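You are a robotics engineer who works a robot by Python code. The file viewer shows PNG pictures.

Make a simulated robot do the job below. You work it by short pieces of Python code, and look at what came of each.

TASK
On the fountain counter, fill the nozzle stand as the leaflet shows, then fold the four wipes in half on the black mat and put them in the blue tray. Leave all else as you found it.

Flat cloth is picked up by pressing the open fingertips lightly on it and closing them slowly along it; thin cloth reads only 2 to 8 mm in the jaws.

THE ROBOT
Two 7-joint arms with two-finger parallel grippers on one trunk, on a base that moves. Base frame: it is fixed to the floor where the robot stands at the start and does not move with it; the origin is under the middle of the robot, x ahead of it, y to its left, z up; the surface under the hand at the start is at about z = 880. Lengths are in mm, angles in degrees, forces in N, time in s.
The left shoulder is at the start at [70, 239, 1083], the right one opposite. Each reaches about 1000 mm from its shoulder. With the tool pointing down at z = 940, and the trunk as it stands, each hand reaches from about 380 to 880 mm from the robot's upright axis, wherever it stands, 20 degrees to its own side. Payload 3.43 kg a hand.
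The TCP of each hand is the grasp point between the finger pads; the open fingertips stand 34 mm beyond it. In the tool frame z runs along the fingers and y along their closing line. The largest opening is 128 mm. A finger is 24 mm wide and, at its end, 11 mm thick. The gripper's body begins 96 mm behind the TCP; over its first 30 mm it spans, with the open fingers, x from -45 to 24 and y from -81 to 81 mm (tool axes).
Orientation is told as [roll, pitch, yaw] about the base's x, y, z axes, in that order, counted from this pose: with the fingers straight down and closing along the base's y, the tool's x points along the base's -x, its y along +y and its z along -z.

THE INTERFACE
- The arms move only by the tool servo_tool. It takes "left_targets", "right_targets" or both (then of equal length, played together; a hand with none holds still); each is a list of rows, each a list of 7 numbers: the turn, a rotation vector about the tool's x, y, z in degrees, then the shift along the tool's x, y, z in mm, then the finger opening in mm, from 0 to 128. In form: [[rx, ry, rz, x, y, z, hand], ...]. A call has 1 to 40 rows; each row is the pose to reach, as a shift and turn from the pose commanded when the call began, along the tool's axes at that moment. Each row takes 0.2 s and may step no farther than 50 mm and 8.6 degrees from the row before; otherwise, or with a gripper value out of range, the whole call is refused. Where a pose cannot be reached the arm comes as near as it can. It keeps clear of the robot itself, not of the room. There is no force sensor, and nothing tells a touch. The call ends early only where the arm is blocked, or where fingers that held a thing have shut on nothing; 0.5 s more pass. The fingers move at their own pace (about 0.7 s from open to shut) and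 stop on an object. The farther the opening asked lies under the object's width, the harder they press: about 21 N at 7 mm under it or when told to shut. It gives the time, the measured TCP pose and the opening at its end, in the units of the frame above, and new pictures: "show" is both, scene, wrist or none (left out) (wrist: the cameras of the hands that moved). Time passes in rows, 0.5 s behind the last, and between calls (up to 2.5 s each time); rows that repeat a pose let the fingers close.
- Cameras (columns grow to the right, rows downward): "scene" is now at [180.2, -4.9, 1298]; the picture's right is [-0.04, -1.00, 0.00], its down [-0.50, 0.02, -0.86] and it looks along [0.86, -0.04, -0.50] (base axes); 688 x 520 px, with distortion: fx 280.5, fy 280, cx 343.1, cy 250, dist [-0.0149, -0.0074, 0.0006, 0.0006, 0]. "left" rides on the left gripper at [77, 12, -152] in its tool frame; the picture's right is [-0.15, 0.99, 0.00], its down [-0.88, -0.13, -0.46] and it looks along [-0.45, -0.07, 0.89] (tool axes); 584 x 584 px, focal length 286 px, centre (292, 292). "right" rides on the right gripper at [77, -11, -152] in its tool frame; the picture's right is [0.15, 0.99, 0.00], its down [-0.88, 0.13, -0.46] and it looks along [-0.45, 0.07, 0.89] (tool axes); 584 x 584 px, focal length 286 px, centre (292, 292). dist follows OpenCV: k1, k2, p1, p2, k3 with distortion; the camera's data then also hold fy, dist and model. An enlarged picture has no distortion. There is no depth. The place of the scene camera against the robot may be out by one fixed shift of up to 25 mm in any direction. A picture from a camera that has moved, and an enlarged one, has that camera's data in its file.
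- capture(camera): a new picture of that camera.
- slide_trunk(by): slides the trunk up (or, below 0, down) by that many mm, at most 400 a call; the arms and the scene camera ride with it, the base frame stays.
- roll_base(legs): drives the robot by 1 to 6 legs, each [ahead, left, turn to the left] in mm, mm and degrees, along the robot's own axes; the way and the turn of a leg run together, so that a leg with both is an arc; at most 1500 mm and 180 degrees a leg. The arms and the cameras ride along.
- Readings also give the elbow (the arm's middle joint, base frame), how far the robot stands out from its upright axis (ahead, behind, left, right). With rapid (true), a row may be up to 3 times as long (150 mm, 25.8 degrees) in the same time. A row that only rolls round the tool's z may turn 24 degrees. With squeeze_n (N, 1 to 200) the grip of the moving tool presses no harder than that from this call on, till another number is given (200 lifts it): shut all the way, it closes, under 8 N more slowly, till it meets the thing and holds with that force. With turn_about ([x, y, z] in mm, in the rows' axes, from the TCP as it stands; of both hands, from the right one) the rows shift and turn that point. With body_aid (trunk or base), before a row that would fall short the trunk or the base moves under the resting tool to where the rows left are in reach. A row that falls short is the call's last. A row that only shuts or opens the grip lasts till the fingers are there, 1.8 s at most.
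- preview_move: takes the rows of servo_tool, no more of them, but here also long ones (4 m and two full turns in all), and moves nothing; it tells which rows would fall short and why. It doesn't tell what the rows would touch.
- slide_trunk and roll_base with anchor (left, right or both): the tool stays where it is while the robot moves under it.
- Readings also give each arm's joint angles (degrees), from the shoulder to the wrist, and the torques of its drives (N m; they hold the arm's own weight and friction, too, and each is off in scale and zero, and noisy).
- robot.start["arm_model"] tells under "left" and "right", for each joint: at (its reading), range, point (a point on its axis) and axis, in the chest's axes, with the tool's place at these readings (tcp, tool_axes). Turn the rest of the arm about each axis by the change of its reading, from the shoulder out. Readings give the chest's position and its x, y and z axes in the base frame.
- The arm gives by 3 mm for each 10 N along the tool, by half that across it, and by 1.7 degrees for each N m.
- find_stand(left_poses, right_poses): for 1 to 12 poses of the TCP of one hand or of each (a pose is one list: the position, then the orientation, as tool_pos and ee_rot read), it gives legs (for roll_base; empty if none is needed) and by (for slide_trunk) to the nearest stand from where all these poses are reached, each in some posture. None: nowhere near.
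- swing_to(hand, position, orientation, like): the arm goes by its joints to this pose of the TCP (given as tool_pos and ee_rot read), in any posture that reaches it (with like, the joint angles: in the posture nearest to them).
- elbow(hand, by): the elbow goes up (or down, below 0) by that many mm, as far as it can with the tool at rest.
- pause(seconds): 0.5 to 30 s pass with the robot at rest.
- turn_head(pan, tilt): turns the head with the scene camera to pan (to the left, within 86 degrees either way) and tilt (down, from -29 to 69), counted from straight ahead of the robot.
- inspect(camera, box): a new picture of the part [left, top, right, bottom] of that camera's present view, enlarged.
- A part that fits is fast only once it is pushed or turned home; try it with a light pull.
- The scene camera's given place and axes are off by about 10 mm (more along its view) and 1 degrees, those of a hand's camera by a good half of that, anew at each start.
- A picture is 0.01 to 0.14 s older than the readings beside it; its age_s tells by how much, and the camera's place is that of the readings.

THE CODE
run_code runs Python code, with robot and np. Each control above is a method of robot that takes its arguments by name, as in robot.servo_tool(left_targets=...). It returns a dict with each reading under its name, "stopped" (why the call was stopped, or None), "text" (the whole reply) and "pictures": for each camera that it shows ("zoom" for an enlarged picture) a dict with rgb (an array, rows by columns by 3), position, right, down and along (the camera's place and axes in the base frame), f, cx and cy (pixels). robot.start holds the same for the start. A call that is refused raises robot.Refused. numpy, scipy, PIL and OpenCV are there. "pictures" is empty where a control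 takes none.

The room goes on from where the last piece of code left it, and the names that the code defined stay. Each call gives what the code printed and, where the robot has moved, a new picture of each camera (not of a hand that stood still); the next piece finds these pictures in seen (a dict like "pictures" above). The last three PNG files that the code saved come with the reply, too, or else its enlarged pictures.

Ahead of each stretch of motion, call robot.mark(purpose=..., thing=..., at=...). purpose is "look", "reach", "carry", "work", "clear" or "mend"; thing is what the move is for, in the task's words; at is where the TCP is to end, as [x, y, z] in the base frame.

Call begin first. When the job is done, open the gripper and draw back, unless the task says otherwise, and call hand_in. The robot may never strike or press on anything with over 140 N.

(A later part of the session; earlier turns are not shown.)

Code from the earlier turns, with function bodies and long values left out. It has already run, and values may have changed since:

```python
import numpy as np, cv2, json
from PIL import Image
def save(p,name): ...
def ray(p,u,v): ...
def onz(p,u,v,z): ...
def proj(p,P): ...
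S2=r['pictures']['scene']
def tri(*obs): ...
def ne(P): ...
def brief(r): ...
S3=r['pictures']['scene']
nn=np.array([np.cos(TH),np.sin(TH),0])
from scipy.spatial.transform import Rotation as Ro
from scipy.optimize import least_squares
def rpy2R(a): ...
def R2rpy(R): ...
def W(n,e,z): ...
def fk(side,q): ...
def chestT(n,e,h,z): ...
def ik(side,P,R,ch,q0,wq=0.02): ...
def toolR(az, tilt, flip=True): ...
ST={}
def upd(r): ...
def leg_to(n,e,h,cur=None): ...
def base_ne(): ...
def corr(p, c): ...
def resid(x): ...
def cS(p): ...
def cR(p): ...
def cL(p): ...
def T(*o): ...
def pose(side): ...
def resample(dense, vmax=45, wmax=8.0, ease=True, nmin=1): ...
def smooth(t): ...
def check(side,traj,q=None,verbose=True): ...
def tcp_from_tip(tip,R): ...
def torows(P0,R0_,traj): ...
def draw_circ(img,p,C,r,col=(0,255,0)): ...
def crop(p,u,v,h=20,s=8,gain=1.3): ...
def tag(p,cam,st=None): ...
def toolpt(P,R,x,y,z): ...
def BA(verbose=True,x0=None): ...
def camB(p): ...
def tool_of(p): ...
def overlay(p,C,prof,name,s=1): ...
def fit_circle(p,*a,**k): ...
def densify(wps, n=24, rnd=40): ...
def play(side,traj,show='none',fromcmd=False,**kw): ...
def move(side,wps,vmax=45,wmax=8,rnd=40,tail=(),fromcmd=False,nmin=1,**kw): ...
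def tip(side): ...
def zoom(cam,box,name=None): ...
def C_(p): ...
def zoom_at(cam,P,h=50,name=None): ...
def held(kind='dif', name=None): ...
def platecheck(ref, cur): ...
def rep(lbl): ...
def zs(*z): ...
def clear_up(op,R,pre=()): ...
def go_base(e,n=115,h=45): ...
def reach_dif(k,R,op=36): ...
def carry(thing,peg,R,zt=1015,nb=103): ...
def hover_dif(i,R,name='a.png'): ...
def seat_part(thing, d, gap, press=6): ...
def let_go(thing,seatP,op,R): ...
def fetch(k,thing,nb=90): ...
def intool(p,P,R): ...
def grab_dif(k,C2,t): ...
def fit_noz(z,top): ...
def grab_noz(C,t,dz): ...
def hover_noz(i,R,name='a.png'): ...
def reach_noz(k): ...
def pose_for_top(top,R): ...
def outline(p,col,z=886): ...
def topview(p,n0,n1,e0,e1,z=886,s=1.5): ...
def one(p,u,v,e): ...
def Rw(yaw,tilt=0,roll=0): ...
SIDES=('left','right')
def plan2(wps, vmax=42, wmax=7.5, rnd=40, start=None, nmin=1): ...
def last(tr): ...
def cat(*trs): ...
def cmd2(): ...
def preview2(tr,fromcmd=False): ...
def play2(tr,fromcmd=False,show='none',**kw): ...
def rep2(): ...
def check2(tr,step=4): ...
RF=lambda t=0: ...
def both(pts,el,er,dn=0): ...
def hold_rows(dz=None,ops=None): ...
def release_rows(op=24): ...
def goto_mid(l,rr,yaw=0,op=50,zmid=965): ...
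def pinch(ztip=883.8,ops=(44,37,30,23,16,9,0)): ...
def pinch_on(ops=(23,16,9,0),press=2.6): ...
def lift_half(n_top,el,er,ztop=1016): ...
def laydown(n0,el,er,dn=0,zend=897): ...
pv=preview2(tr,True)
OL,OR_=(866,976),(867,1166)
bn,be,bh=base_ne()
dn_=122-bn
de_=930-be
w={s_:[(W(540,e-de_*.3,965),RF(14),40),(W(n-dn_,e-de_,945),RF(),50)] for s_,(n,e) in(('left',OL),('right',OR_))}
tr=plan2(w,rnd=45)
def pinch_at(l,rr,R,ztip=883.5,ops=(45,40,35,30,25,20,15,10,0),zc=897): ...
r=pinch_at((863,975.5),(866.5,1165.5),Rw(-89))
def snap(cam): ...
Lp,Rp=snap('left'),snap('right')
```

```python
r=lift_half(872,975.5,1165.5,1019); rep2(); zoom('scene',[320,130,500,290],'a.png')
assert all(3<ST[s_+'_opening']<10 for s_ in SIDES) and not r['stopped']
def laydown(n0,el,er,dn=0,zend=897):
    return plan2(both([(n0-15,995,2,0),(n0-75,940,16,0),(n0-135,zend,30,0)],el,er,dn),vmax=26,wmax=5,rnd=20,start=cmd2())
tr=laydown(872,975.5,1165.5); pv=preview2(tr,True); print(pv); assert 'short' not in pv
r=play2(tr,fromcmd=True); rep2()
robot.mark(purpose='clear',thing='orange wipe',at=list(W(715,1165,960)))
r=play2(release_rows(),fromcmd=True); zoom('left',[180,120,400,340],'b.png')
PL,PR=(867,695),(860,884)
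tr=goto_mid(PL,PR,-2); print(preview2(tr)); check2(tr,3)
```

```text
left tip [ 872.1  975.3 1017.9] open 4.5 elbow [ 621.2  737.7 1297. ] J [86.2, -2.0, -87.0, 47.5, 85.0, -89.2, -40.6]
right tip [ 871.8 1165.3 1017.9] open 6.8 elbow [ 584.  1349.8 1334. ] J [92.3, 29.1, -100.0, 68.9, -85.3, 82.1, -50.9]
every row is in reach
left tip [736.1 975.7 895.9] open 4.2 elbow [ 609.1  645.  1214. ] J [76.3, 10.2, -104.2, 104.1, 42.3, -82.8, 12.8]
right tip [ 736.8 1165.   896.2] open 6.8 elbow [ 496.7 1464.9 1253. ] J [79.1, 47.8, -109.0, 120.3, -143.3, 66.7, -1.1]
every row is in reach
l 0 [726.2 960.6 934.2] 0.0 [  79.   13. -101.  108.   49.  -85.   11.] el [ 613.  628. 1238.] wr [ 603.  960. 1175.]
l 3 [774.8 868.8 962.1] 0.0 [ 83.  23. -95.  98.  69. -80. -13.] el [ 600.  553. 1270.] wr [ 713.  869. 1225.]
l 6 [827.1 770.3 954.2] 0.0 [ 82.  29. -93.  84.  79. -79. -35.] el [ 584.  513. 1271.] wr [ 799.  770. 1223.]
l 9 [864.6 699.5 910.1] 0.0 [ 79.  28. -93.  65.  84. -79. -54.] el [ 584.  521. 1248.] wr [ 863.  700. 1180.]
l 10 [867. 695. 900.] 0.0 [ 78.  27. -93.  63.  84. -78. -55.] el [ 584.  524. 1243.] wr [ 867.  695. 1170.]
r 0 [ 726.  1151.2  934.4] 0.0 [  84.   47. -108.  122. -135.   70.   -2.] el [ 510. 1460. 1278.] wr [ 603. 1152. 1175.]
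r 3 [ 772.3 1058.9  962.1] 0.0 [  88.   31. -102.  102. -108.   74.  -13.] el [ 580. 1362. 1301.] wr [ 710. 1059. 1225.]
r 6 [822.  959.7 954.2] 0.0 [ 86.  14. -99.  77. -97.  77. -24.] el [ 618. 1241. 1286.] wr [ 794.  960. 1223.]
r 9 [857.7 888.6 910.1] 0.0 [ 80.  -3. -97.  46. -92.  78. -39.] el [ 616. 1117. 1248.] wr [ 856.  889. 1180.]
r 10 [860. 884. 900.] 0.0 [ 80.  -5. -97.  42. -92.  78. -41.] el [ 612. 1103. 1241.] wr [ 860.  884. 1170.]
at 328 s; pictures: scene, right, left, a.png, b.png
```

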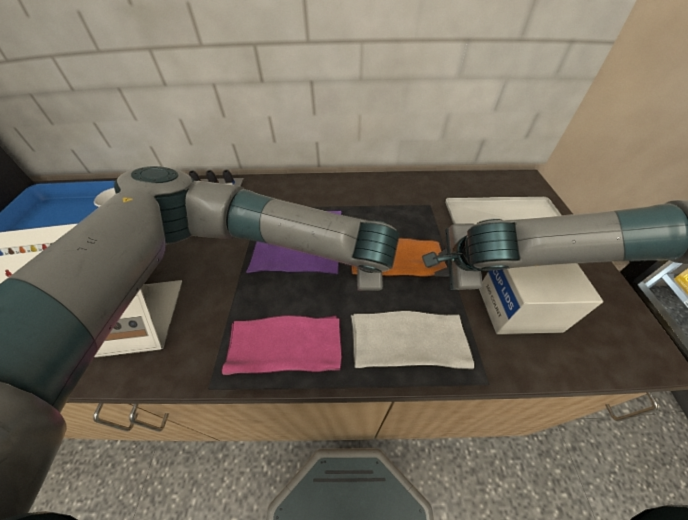

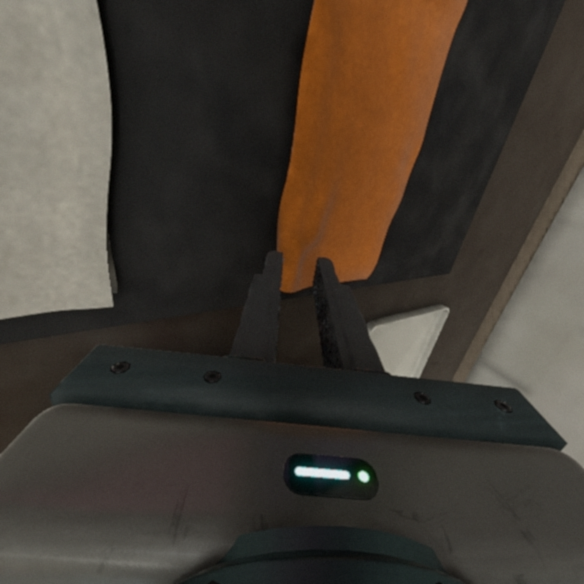

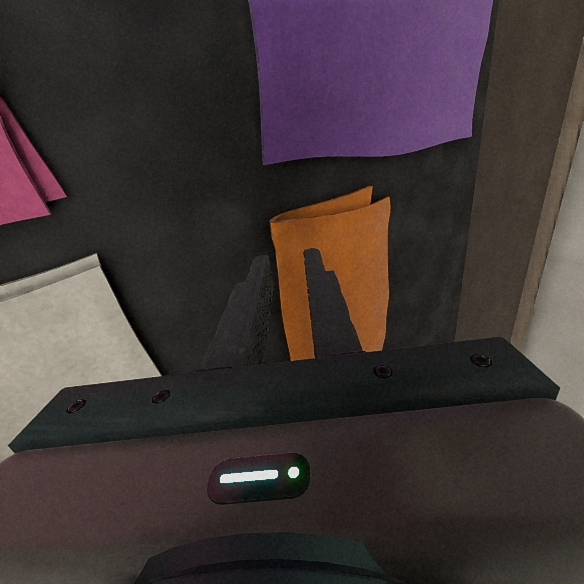

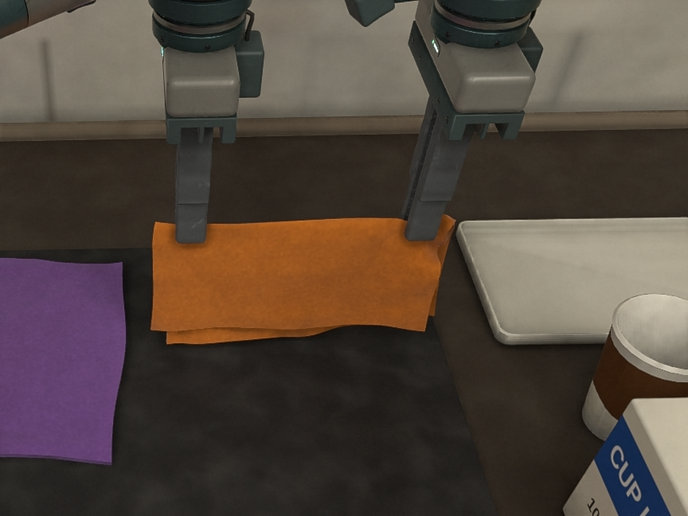

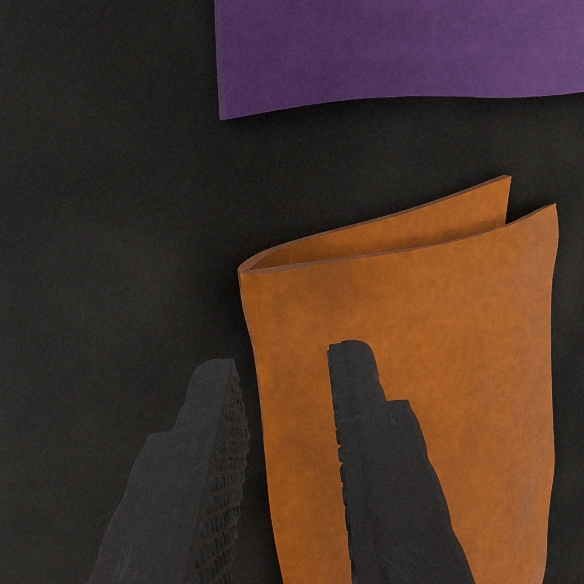

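```python
PL,PR=(868,694.5),(859.5,884.5)
robot.mark(purpose='reach',thing='purple wipe',at=list(W(*PR,917)))
HOV=915
r=play2(goto_mid(PL,PR,-2.5)); rep2()
robot.mark(purpose='work',thing='purple wipe',at=list(W(740,884,925)))
r=pinch_at(PL,PR,Rw(-92.5),ztip=882.6,ops=(44,38,32,26,20,14,8,0))
Image.fromarray(topview(zoom('scene',[220,170,380,290]),700,1030,620,960,z=887,s=2.5)).save('a.png')
```

```text
left tip [867.5 694.3 916.7] open 48.2 elbow [ 582.6  513.7 1259. ] J [81.1, 28.6, -94.6, 66.5, 86.1, -78.3, -53.7]
right tip [861.1 885.5 915.3] open 50.8 elbow [ 615.6 1117.7 1256. ] J [81.8, -2.5, -98.3, 46.8, -91.0, 78.3, -37.2]
left tip [868.8 695.3 886.8] open 8.5 elbow [ 583.2  524.4 1240. ] J [78.5, 27.0, -94.5, 63.3, 84.6, -76.4, -54.8]
right tip [859.1 884.  886.9] open 9.0 elbow [ 611.2 1105.7 1238. ] J [79.3, -4.2, -98.8, 42.6, -91.4, 76.6, -40.1]
341.1
at 341 s; pictures: scene, right, left, a.png
```

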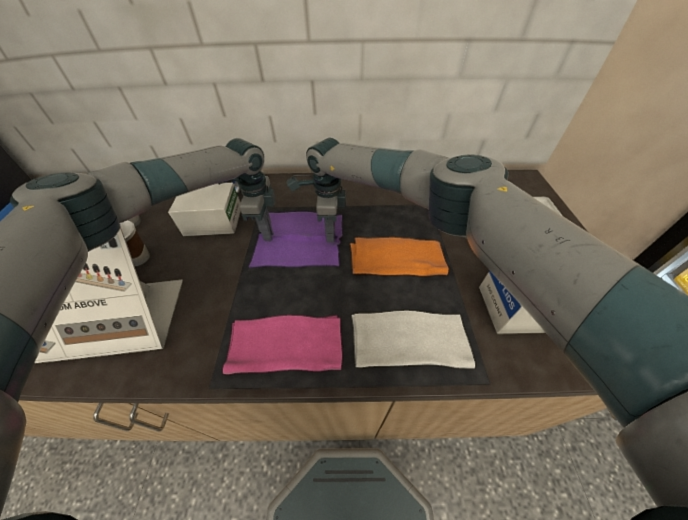

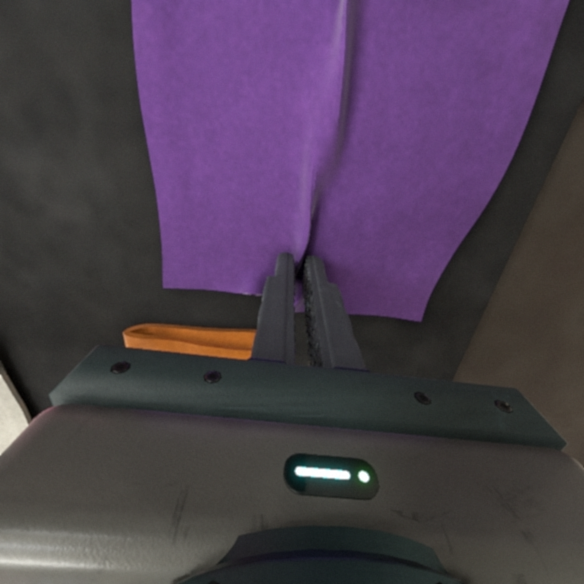

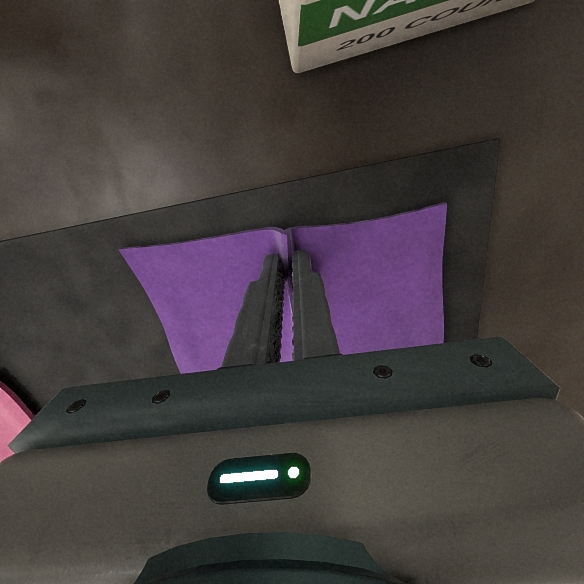

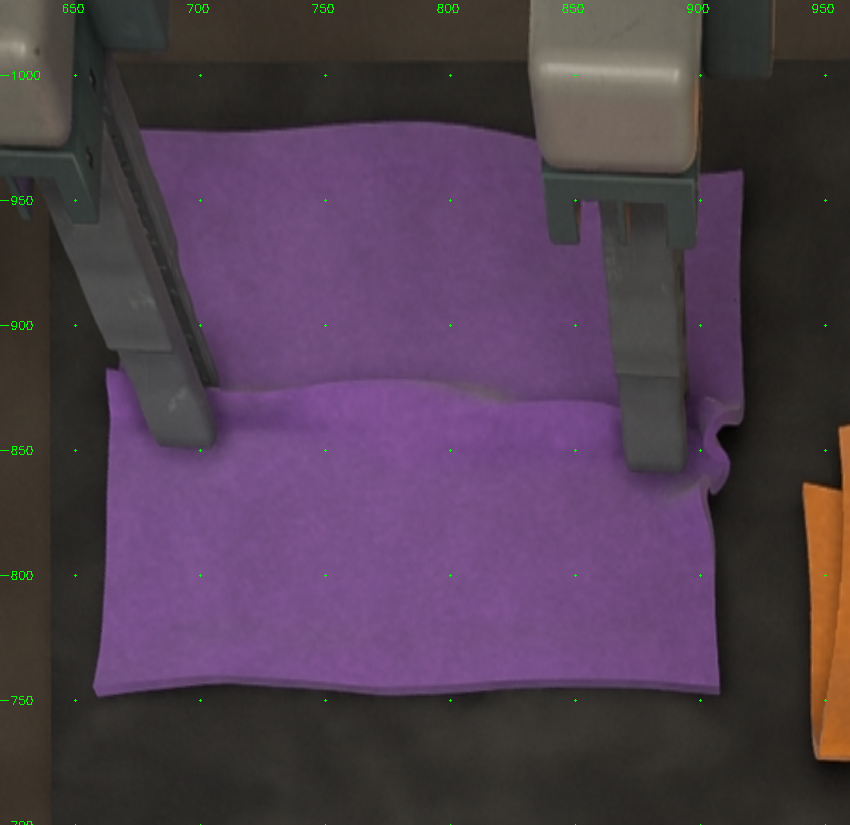

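```python
r=lift_half(872,695,884.5,1017); rep2(); zoom('scene',[200,130,380,290],'a.png')
assert all(3<ST[s_+'_opening']<10 for s_ in SIDES) and not r['stopped']
tr=laydown(872,695,884.5); pv=preview2(tr,True); print(pv); assert 'short' not in pv
r=play2(tr,fromcmd=True); rep2()
robot.mark(purpose='clear',thing='purple wipe',at=list(W(715,884,960)))
r=play2(release_rows(),fromcmd=True); zoom('left',[180,120,400,340],'b.png')
Sx=zoom('scene',[200,190,500,400]); Image.fromarray(topview(Sx,430,930,620,1240,z=890,s=1.6)).save('c.png')
```

```text
left tip [ 872.5  695.6 1016.9] open 4.5 elbow [ 585.1  509.2 1309. ] J [88.1, 29.2, -91.5, 68.6, 88.9, -87.0, -50.4]
right tip [ 872.2  884.3 1016.8] open 8.5 elbow [ 621.  1117.4 1314. ] J [89.2, -2.5, -95.1, 46.7, -87.2, 85.7, -40.9]
every row is in reach
left tip [736.3 696.1 897.2] open 4.2 elbow [ 489.7  391.6 1227. ] J [73.2, 48.3, -100.8, 120.4, 37.0, -71.2, -4.9]
right tip [736.3 884.6 897.7] open 6.8 elbow [ 618.6 1200.  1260. ] J [83.3, 8.2, -112.4, 104.3, -133.5, 76.7, 18.8]
at 349 s; pictures: scene, right, left, a.png, b.png, c.png
```

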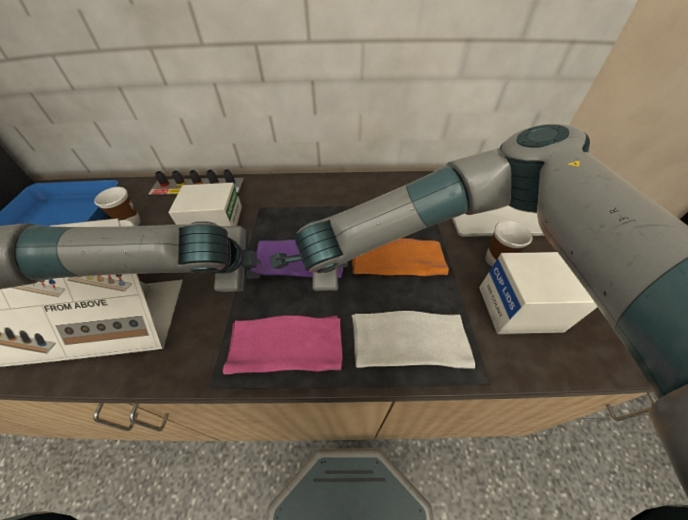

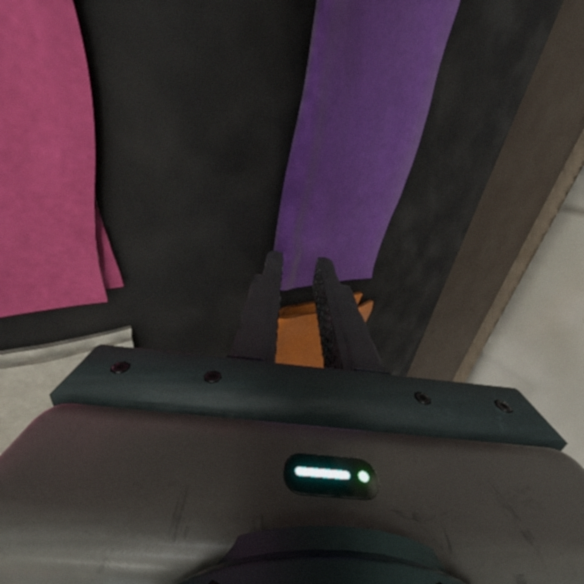

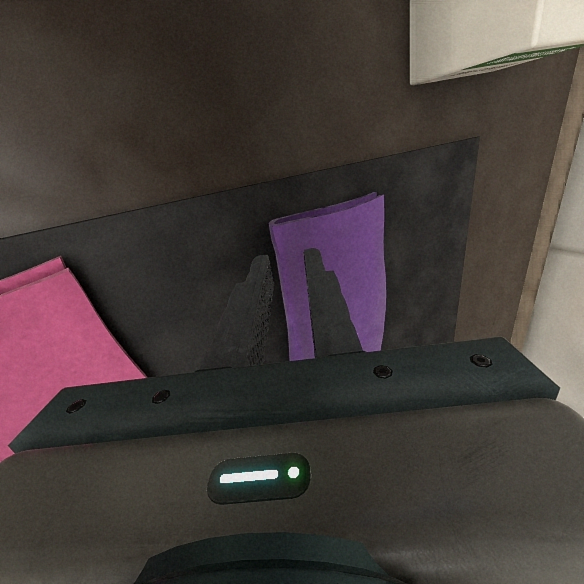

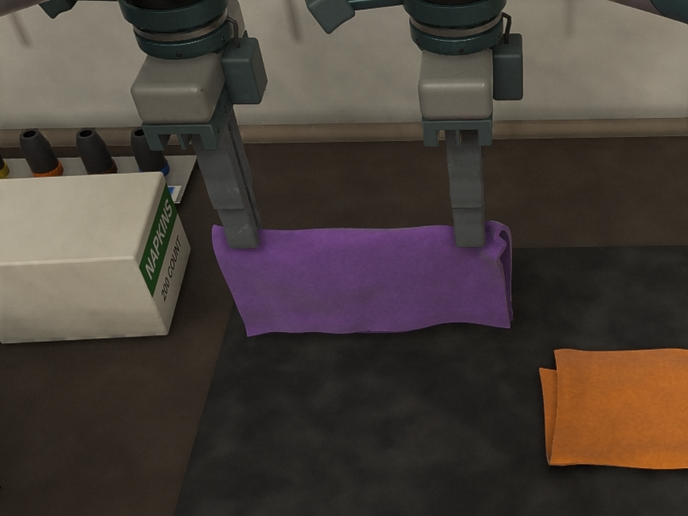

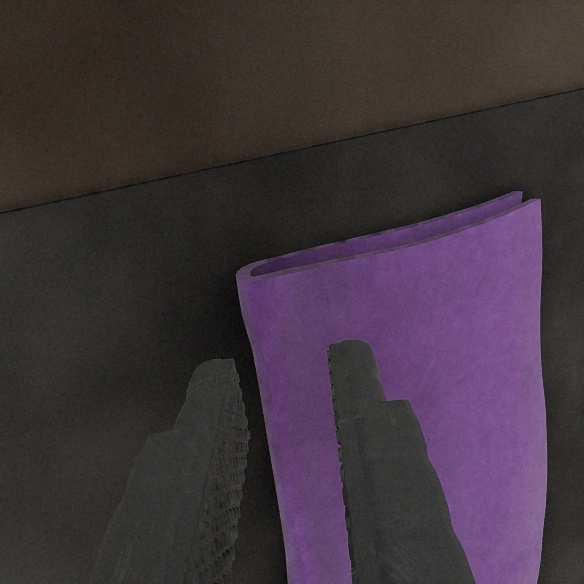

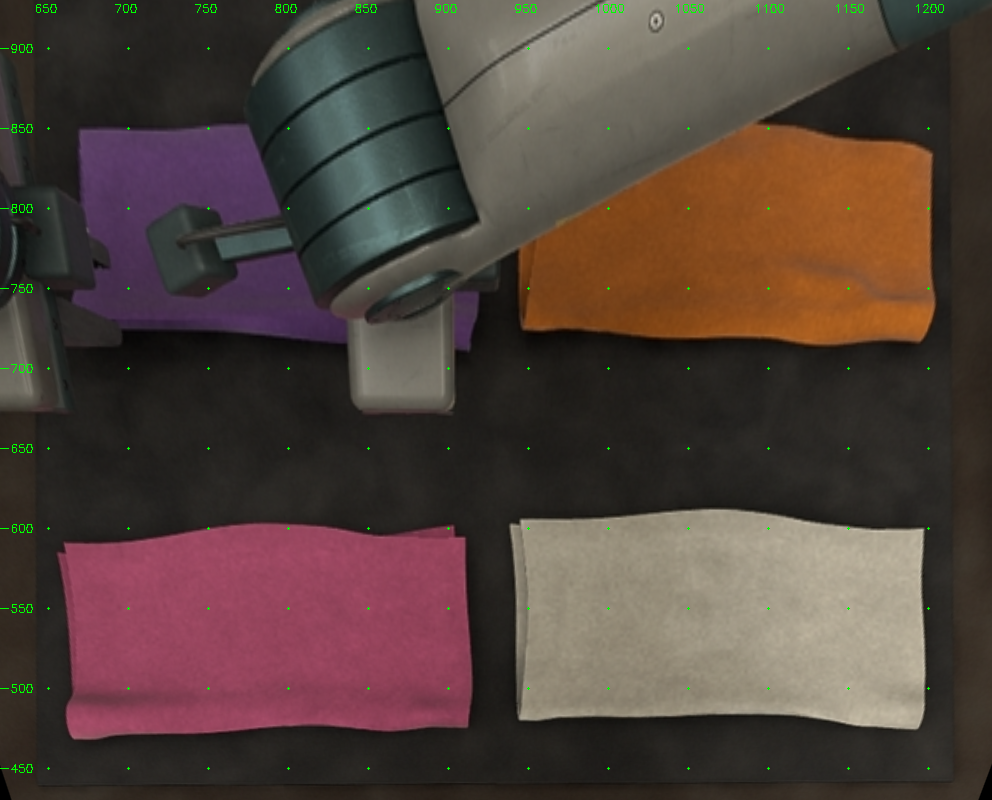

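```python
def segpts(a,b,n=12): return np.array(a)[None]+(np.array(b)-np.array(a))[None]*np.linspace(0,1,n)[:,None]
LEAF=np.vstack([segpts(segpts((478,90,883),(626,73,1147),14)[i],segpts((526,509,883),(675,491,1154),14)[i],22) for i in range(14)])
def dbox(p,lo,hi): return np.linalg.norm(np.maximum(0,np.maximum(np.array(lo)-p,p-np.array(hi))),axis=-1)
OBST={'disp':((485,-150,880),(625,30,1122)),'cocoa':((625,-700,1170),(1220,-300,1800)),'cocoa2':((830,-700,880),(1220,-300,1800)),'cup2':((915,165,880),(1008,258,993)),'cup1':((757,263,880),(850,355,993)),'napk':((880,412,880),(1022,585,985)),'lids':((550,1268,880),(700,1440,1022)),'wall':((1215,-2000,0),(1400,3000,2000)),'rimF':((760,-195,880),(778,148,942))}
def body(pts,P,R):
    S=[(p,62) for p in segpts(pts[1],pts[3],10)]+[(p,44) for p in segpts(pts[3],pts[5],10)]+[(P+R@np.array([0,0,-z]),44) for z in(170,200,236)]
    S+=[(P+R@np.array([0,y,z]),27) for y in(-45,0,45) for z in(-118,-135)]+[(P+R@np.array([80,0,-158]),26),(P+R@np.array([-30,0,-118]),22)]+[(P+R@np.array([0,y,z]),14) for y in(-18,18) for z in(20,0,-25,-50,-75)]
    return np.array([ne(p) for p,_ in S]),np.array([r for _,r in S])
def clearance(pts,P,R):
    c,r=body(pts,P,R); out={k:(dbox(c,*b)-r).min() for k,b in OBST.items()}
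    out['leaf']=(np.linalg.norm(c[:,None]-LEAF[None],axis=2).min(1)-r).min(); return out
def sim(tr,ch,q0,verbose=True):
    qq={}
    for s_,t in tr.items():
        q=np.array(q0[s_],float); worst={}; emax=0; jm=999
        for P,R,o in t:
            q,err,pts=ik(s_,P,R,ch,q); emax=max(emax,err); jm=min(jm,q[3])
            for k,v in clearance(pts,P,R).items(): worst[k]=min(worst.get(k,1e9),v)
        qq[s_]=q
        if verbose: print(' ',s_,'err',round(emax,1),'minJ4',round(jm),'end el',ne(pts[3]).round(),q.round(),{k:int(v) for k,v in worst.items() if v<70})
    return qq
def st(n,el,er,z,t,o=0): return {s_:(tcp_from_tip(W(n,e,z),RF(t)),RF(t),o) for s_,e in(('left',el),('right',er))}
q0={s_:ST[s_+'_joint angles'] for s_ in SIDES}
for zc in(1320,1380):
  for be in(90,120):
    print('chest',zc,'base e',be)
    t1=plan2(both([(745,891,10,0),(800,1030,18,0),(125+830,1140,30,0)],695,885),start=cmd2())
    q1=sim(t1,chestT(125,928,0,zc),q0)
    t2=plan2(both([(1020,1030,34,0),(1008,995,33,0),(950,940,25,0),(888,897,18,0)],-122,68),start=st(105+830,be-137-95,be-137+95,1140,30))
    q2=sim(t2,chestT(105,be,0,zc),q1)
```

```text
chest 1320 base e 90
  left err 0.0 minJ4 81 end el [ 566.  474. 1351.] [ 94.  34. -90.  81.  71. -73. -41.] {'leaf': 66}
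  right err 0.0 minJ4 63 end el [ 620. 1158. 1381.] [  98.    3.  -98.   63. -106.   73.  -26.] {}
  left err 0.0 minJ4 61 end el [ 554. -333. 1235.] [ 77.  30. -95.  74.  68. -65. -39.] {'cocoa': -35, 'cocoa2': 54, 'rimF': 59}
  right err 0.0 minJ4 41 end el [ 598.  319. 1246.] [  81.    3. -103.   58. -107.   65.  -28.] {'rimF': 59, 'leaf': 25}
chest 1320 base e 120
  left err 0.0 minJ4 81 end el [ 566.  474. 1351.] [ 94.  34. -90.  81.  71. -73. -41.] {'leaf': 66}
  right err 0.0 minJ4 63 end el [ 620. 1158. 1381.] [  98.    3.  -98.   63. -106.   73.  -26.] {}
  left err 0.0 minJ4 61 end el [ 545. -322. 1237.] [ 77.  32. -95.  74.  69. -64. -42.] {'disp': 67, 'cocoa': -17, 'rimF': 59}
  right err 0.0 minJ4 34 end el [ 595.  318. 1243.] [  80.   -1. -102.   53. -107.   65.  -29.] {'rimF': 59, 'leaf': 22}
chest 1380 base e 90
  left err 0.0 minJ4 81 end el [ 566.  472. 1382.] [ 90.  35. -92.  81.  68. -69. -39.] {}
  right err 0.0 minJ4 64 end el [ 623. 1158. 1410.] [  94.    3. -100.   64. -109.   69.  -24.] {}
  left err 0.0 minJ4 57 end el [ 552. -318. 1264.] [ 73.  27. -96.  69.  66. -59. -40.] {'cocoa': -34, 'cocoa2': 54, 'rimF': 59}
  right err 0.0 minJ4 34 end el [ 589.  301. 1269.] [  76.    0. -104.   51. -109.   60.  -30.] {'rimF': 59, 'leaf': 37}
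chest 1380 base e 120
  left err 0.0 minJ4 81 end el [ 566.  472. 1382.] [ 90.  35. -92.  81.  68. -69. -39.] {}
  right err 0.0 minJ4 64 end el [ 623. 1158. 1410.] [  94.    3. -100.   64. -109.   69.  -24.] {}
  left err 0.0 minJ4 57 end el [ 544. -306. 1266.] [ 73.  30. -96.  69.  67. -58. -43.] {'cocoa': -18, 'rimF': 59}
  right err 0.0 minJ4 25 end el [ 584.  299. 1265.] [  75.   -4. -104.   46. -109.   61.  -31.] {'rimF': 59, 'leaf': 34}
at 349 s; pictures: none, as the robot has not moved
```

```python
Image.fromarray(crop(S3,100,160,110,4,2.2)[0]).save('a.png')
Image.fromarray(crop(S2,400,120,110,4,2.0)[0]).save('b.png')
```

```text
at 349 s; pictures: a.png, b.png
```

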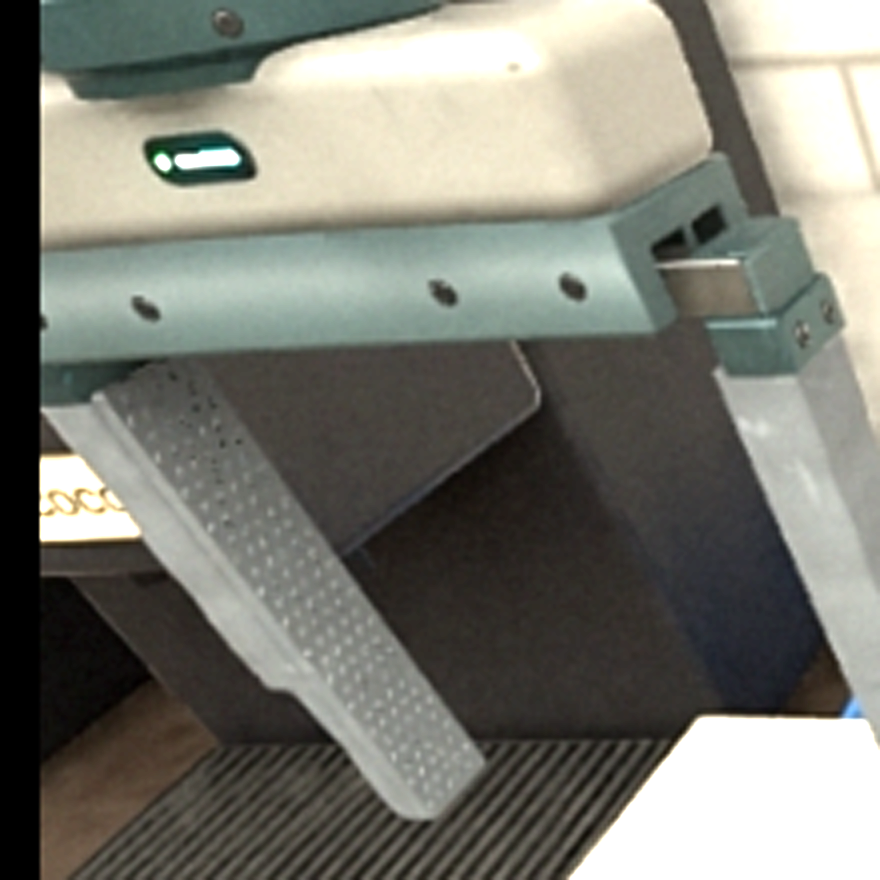

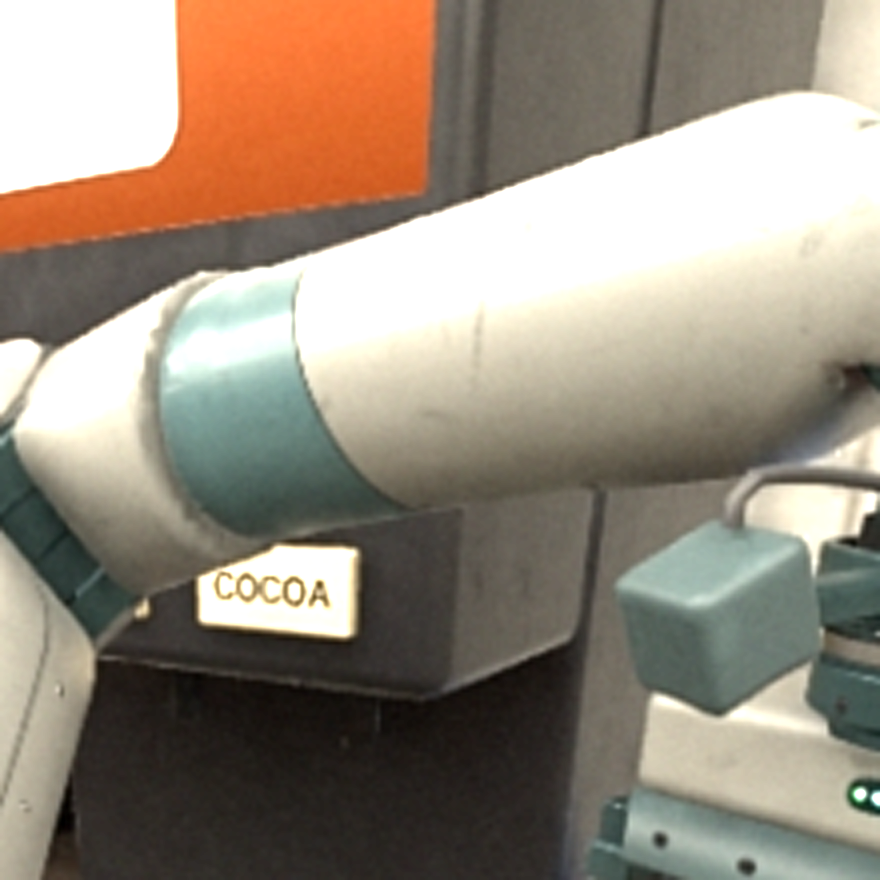

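```python
f3=lambda x,y:(-10+x/4,50+y/4); f2=lambda x,y:(290+x/4,10+y/4)
print('label O',T((C_(S3),*f3(68,502)),(C_(S2),*f2(250,589))),'back corner',T((C_(S3),*f3(540,402)),(C_(S2),*f2(578,640))))
def onn(p,u,v,n):
    o,d=ray(C_(p),u,v); return ne(o+d*(n-o@nn)/(d@nn))
for n in(650,680): print([onn(S2,*f2(*xy),n) for xy in[(445,695),(490,30)]])
def swivel(side,q,ch,dz):
    P,R,pts=fk(side,q); c,Rc=ch; z0=(pts[3]@Rc.T+c)[2]
    def f(x):
        p,r,pp=fk(side,x); return np.r_[p-P,5*np.degrees(Ro.from_matrix(R.T@r).as_rotvec()),(pp[3]@Rc.T+c)[2]-z0-dz,.001*(x-q)]
    return least_squares(f,q).x
for zc,up in((1320,(130,70)),(1350,(130,70)),(1350,(160,90))):
    be=125; print('chest',zc,'up',up)
    ch=chestT(125,928,0,zc)
    t1=plan2(both([(745,891,10,0),(800,1030,18,0),(125+830,1140,30,0)],695,885),start=cmd2())
    q1=sim(t1,ch,q0,False); q1={s_:swivel(s_,q1[s_],ch,u) for s_,u in zip(SIDES,up)}; print(q1)
    t2=plan2(both([(1015,1030,34,0),(1005,995,33,0),(948,940,25,0),(888,897,18,0)],-122,68),start=st(105+830,be-137-95,be-137+95,1140,30))
    q2=sim(t2,chestT(105,be,0,zc),q1)
```

```text
label O (array([ 628.5, -393.4, 1230. ]), array([0.2, 0.2])) back corner (array([ 822.9, -292.6, 1186.3]), array([1.5, 1.5]))
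[array([ 650. , -294. , 1184.6]), array([ 650. , -294.4, 1443.6])]
[array([ 680. , -308. , 1177.3]), array([ 680. , -308.5, 1451.7])]
chest 1320 up (130, 70)
{'left': array([ 116.9,   27.1, -131.4,   80.9,   95. ,  -47.5,  -37.2]), 'right': array([ 109.8,   -1. , -121. ,   63. ,  -84.9,   58.1,  -24.7])}
  left err 0.0 minJ4 62 end el [ 573. -273. 1349.] [  97.   25. -135.   74.   94.  -40.  -38.] {'cocoa': -3, 'rimF': 59}
  right err 0.0 minJ4 33 end el [ 598.  294. 1297.] [  89.   -6. -125.   53.  -86.   53.  -27.] {'rimF': 59, 'leaf': 54}
chest 1350 up (130, 70)
{'left': array([ 114.7,   26.9, -132.3,   81.3,   92.2,  -45.3,  -34.7]), 'right': array([ 107.7,   -1.2, -122.2,   63.5,  -87. ,   56.2,  -22.7])}
  left err 0.0 minJ4 60 end el [ 576. -267. 1356.] [  94.   24. -135.   72.   92.  -38.  -38.] {'cocoa': -3, 'rimF': 59}
  right err 0.0 minJ4 30 end el [ 595.  287. 1303.] [  86.   -7. -125.   49.  -87.   52.  -28.] {'rimF': 59, 'leaf': 56}
chest 1350 up (160, 90)
{'left': array([ 119.2,   22.4, -142.8,   81.3,  100.5,  -37.7,  -36. ]), 'right': array([ 111.1,   -3.6, -130. ,   63.5,  -79.3,   51. ,  -23.5])}
  left err 0.0 minJ4 60 end el [ 583. -244. 1379.] [  97.   20. -144.   72.  101.  -32.  -39.] {'cocoa': 7, 'rimF': 59}
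  right err 0.0 minJ4 30 end el [ 594.  276. 1318.] [  88.   -9. -133.   49.  -79.   48.  -29.] {'rimF': 59, 'leaf': 63}
at 349 s; pictures: none, as the robot has not moved
```

```python
OBST['cocoa']=((622,-700,1170),(1220,-290,1800)); OBST['cocoa2']=((815,-700,880),(1220,-290,1800))
import itertools,time
def quick(be,h,zc,up,nb,nc=885):
    ch=chestT(nb,be,h,zc); res={}
    for s_,e,u in zip(SIDES,(-122,68),up):
        q=np.array(q0[s_]); worst={}; jm=999; em=0
        for i,(n,z,t) in enumerate([(960,1140,30),(nc+122,1000,33),(nc+60,940,25),(nc,897,18),(nc-12,935,18),(nc,1040,15)]):
            R=RF(t); P=tcp_from_tip(W(n,e,z),R)
            if i==0:
                q=ik(s_,P,R,ch,np.array(q1_[s_]))[0]
                if u: q=swivel(s_,q,ch,u)
            q,err,pts=ik(s_,P,R,ch,q); jm=min(jm,q[3]); em=max(em,err)
            for k,v in clearance(pts,P,R).items():
                if k!='rimF': worst[k]=min(worst.get(k,1e9),v)
        k=min(worst,key=worst.get); res[s_]=(k,int(worst[k]),int(jm),round(em,1),q[1].round(),q[2].round())
    return res
q1_=sim(t1,chestT(125,928,0,1320),q0,False)
for be,h in[(140,10),(170,10),(140,18),(180,18),(220,18),(180,26)]:
    for up in((0,0),(70,50)):
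        print(be,h,up,quick(be,h,1320,up,100))
```

```text
140 10 (0, 0) {'left': ('cocoa', 11, 41, np.float64(0.0), np.float64(19.0), np.float64(-90.0)), 'right': ('leaf', 38, 50, np.float64(0.0), np.float64(13.0), np.float64(-98.0))}
140 10 (70, 50) {'left': ('cocoa', 18, 41, np.float64(0.0), np.float64(16.0), np.float64(-116.0)), 'right': ('leaf', 66, 50, np.float64(0.0), np.float64(11.0), np.float64(-114.0))}
170 10 (0, 0) {'left': ('cocoa', 22, 41, np.float64(0.0), np.float64(21.0), np.float64(-90.0)), 'right': ('leaf', 35, 44, np.float64(0.0), np.float64(9.0), np.float64(-98.0))}
170 10 (70, 50) {'left': ('cocoa', 30, 41, np.float64(0.0), np.float64(18.0), np.float64(-117.0)), 'right': ('leaf', 64, 44, np.float64(0.0), np.float64(7.0), np.float64(-115.0))}
140 18 (0, 0) {'left': ('disp', 36, 4, np.float64(46.4), np.float64(-15.0), np.float64(-82.0)), 'right': ('leaf', 48, 63, np.float64(0.0), np.float64(26.0), np.float64(-99.0))}
140 18 (70, 50) {'left': ('cocoa', 55, 9, np.float64(4.7), np.float64(1.0), np.float64(-125.0)), 'right': ('leaf', 80, 63, np.float64(0.0), np.float64(23.0), np.float64(-114.0))}
180 18 (0, 0) {'left': ('disp', 36, 4, np.float64(44.9), np.float64(-12.0), np.float64(-82.0)), 'right': ('leaf', 44, 57, np.float64(0.0), np.float64(20.0), np.float64(-99.0))}
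180 18 (70, 50) {'left': ('disp', 61, 9, np.float64(6.1), np.float64(3.0), np.float64(-127.0)), 'right': ('leaf', 77, 57, np.float64(0.0), np.float64(18.0), np.float64(-115.0))}
220 18 (0, 0) {'left': ('disp', 35, 4, np.float64(41.6), np.float64(-9.0), np.float64(-81.0)), 'right': ('leaf', 39, 50, np.float64(0.0), np.float64(15.0), np.float64(-98.0))}
220 18 (70, 50) {'left': ('disp', 60, 9, np.float64(9.3), np.float64(5.0), np.float64(-129.0)), 'right': ('leaf', 73, 50, np.float64(0.0), np.float64(12.0), np.float64(-115.0))}
180 26 (0, 0) {'left': ('disp', 30, 4, np.float64(35.6), np.float64(-20.0), np.float64(-82.0)), 'right': ('leaf', 56, 69, np.float64(0.0), np.float64(33.0), np.float64(-100.0))}
180 26 (70, 50) {'left': ('disp', 36, 4, np.float64(35.6), np.float64(-19.0), np.float64(-15.0)), 'right': ('cup2', 82, 69, np.float64(0.0), np.float64(30.0), np.float64(-115.0))}
at 349 s; pictures: none, as the robot has not moved
```

```python
for be,h,nb in[(200,10,105),(220,10,105),(200,13,105),(230,13,105),(215,12,88),(215,12,122)]:
    for up in((0,0),(90,50)):
        r_=quick(be,h,1320,up,nb,nc=880); print(be,h,nb,up,{k:tuple(map(lambda x:x if isinstance(x,str) else float(x),v)) for k,v in r_.items()})
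```

```text
200 10 105 (0, 0) {'left': ('cocoa', 29.0, 44.0, 0.0, 25.0, -90.0), 'right': ('leaf', 33.0, 42.0, 0.0, 6.0, -97.0)}
200 10 105 (90, 50) {'left': ('cocoa', 45.0, 45.0, 0.0, 20.0, -126.0), 'right': ('leaf', 62.0, 42.0, 0.0, 3.0, -116.0)}
220 10 105 (0, 0) {'left': ('disp', 35.0, 43.0, 0.0, 26.0, -89.0), 'right': ('leaf', 30.0, 36.0, 0.0, 3.0, -97.0)}
220 10 105 (90, 50) {'left': ('cocoa', 54.0, 43.0, 0.0, 21.0, -127.0), 'right': ('leaf', 59.0, 36.0, 0.0, -0.0, -118.0)}
200 13 105 (0, 0) {'left': ('disp', 34.0, 37.0, 0.0, 19.0, -89.0), 'right': ('leaf', 38.0, 48.0, 0.0, 10.0, -98.0)}
200 13 105 (90, 50) {'left': ('cocoa', 57.0, 37.0, 0.0, 14.0, -128.0), 'right': ('leaf', 68.0, 48.0, 0.0, 8.0, -115.0)}
230 13 105 (0, 0) {'left': ('disp', 30.0, 35.0, 0.0, 21.0, -89.0), 'right': ('leaf', 35.0, 41.0, 0.0, 6.0, -97.0)}
230 13 105 (90, 50) {'left': ('cocoa2', 61.0, 35.0, 0.0, 16.0, -130.0), 'right': ('leaf', 64.0, 41.0, 0.0, 3.0, -117.0)}
215 12 88 (0, 0) {'left': ('disp', 28.0, 26.0, 0.0, 19.0, -88.0), 'right': ('leaf', 27.0, 33.0, 0.0, 5.0, -97.0)}
215 12 88 (90, 50) {'left': ('cocoa2', 61.0, 26.0, 0.0, 13.0, -135.0), 'right': ('leaf', 57.0, 33.0, 0.0, 2.0, -119.0)}
215 12 122 (0, 0) {'left': ('cocoa', 30.0, 48.0, 0.0, 25.0, -90.0), 'right': ('leaf', 37.0, 49.0, 0.0, 8.0, -98.0)}
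215 12 122 (90, 50) {'left': ('cocoa', 44.0, 48.0, 0.0, 20.0, -124.0), 'right': ('leaf', 71.0, 49.0, 0.0, 5.0, -114.0)}
at 349 s; pictures: none, as the robot has not moved
```

```python
Lp=zoom('left',[200,160,420,380]); Rp=zoom('right',[200,80,440,320])
Image.fromarray(topview(Lp,690,870,640,760,z=888,s=5)).save('a.png')
Image.fromarray(topview(Rp,690,870,810,930,z=888,s=5)).save('b.png')
Image.fromarray(topview(zoom('scene',[240,230,360,290]),690,870,640,940,z=888,s=3)).save('c.png')
```

```text
at 349 s; pictures: a.png, b.png, c.png
```

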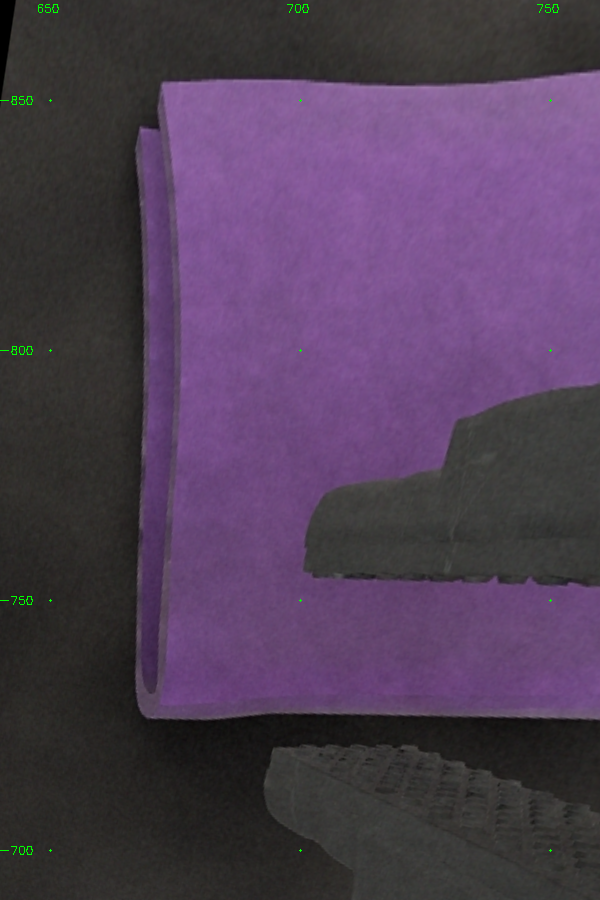

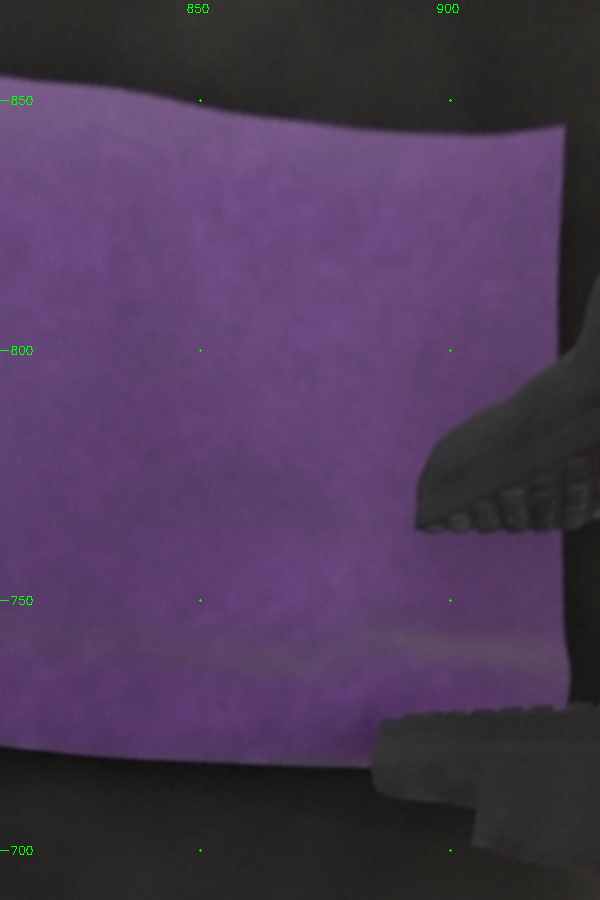

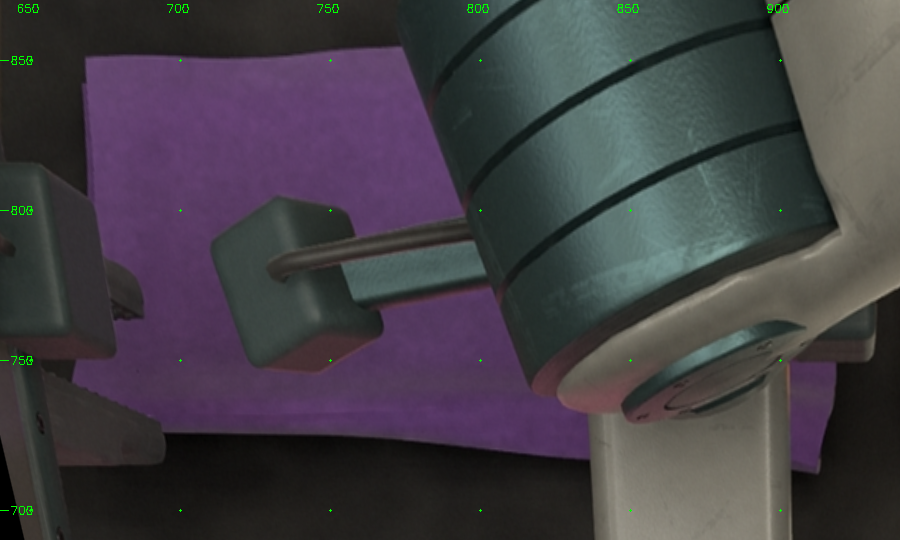

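```python
def crease_pose(F,o,t,yaw=0):
    R=(Ro.from_euler('z',yaw,degrees=True).as_matrix())@RF(t); y=R[:,1]*np.sign(R[:,1]@nn)
    return F-y*o/2,R
def reach_crease(l,rr,bite=22,o0=30,via=None,zh=906):
    yaw=np.degrees(np.arctan2(rr[0]-l[0],rr[1]-l[1])); w={}
    for s_,(n,e) in(('left',l),('right',rr)):
        tp,R=crease_pose(W(n+bite,e,zh),o0,10,yaw); w[s_]=([] if via is None else via[s_])+[(tp,R,o0)]
    return plan2(w,vmax=40 if via else 25,wmax=6,rnd=40)
def grab_crease(l,rr,bite=22,o0=30,zF=887.2):
    yaw=np.degrees(np.arctan2(rr[0]-l[0],rr[1]-l[1])); tr={}
    seq=[(897,o0,10,o0),(890,o0,10,o0),(zF,o0,10,o0),(zF,o0,10,o0),(zF,26,11,o0),(zF,22,12.5,26),(zF,18,14,22),(zF,14,15.5,18),(zF,10,17,14),(zF,8,17.5,10),(zF,8,17.5,0)]
    for s_,(n,e) in(('left',l),('right',rr)):
        tr[s_]=[]
        for z,o,t,oc in seq:
            tp,R=crease_pose(W(n+bite,e,z),o,t,yaw); tr[s_].append((tcp_from_tip(tp,R),R,oc))
    r=play2(tr)
    for _ in range(4):
        if not r['stopped']: break
        assert 'held thing' in r['stopped']
        o=min(ST[s_+'_opening'] for s_ in SIDES); i=min([k for k,s in enumerate(seq) if s[3]<o-3]+[len(seq)-1])
        r=play2({s_:[(*tr[s_][i-1][:2],ST[s_+'_opening'])]+tr[s_][i:] for s_ in SIDES})
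    rep2(); return r
cl,cr=(726.5,697),(717,886)
robot.mark(purpose='reach',thing='purple wipe',at=list(W(730,886,921)))
r=play2(reach_crease(cl,cr)); rep2()
zoom('left',[230,190,350,310],'a.png')
r=grab_crease(cl,cr)
zoom('left',[210,160,400,350],'b.png'); zoom('right',[210,120,440,350],'c.png');
```

```text
left tip [734.  696.1 903.4] open 30.5 elbow [ 517.4  412.6 1260. ] J [79.9, 44.6, -100.0, 107.9, 67.6, -71.6, -24.6]
right tip [724.4 885.  903.9] open 29.8 elbow [ 618.9 1205.4 1266. ] J [83.5, 9.1, -104.9, 93.4, -108.2, 74.4, 2.0]
left tip [742.4 697.1 888.5] open 7.5 elbow [ 509.5  407.8 1244. ] J [76.8, 45.4, -100.4, 110.4, 56.8, -68.6, -19.5]
right tip [732.9 885.4 888. ] open 7.8 elbow [ 617.6 1199.7 1257. ] J [82.5, 8.2, -108.1, 95.8, -118.3, 73.9, 8.2]
at 353 s; pictures: scene, right, left, a.png, b.png, c.png
```

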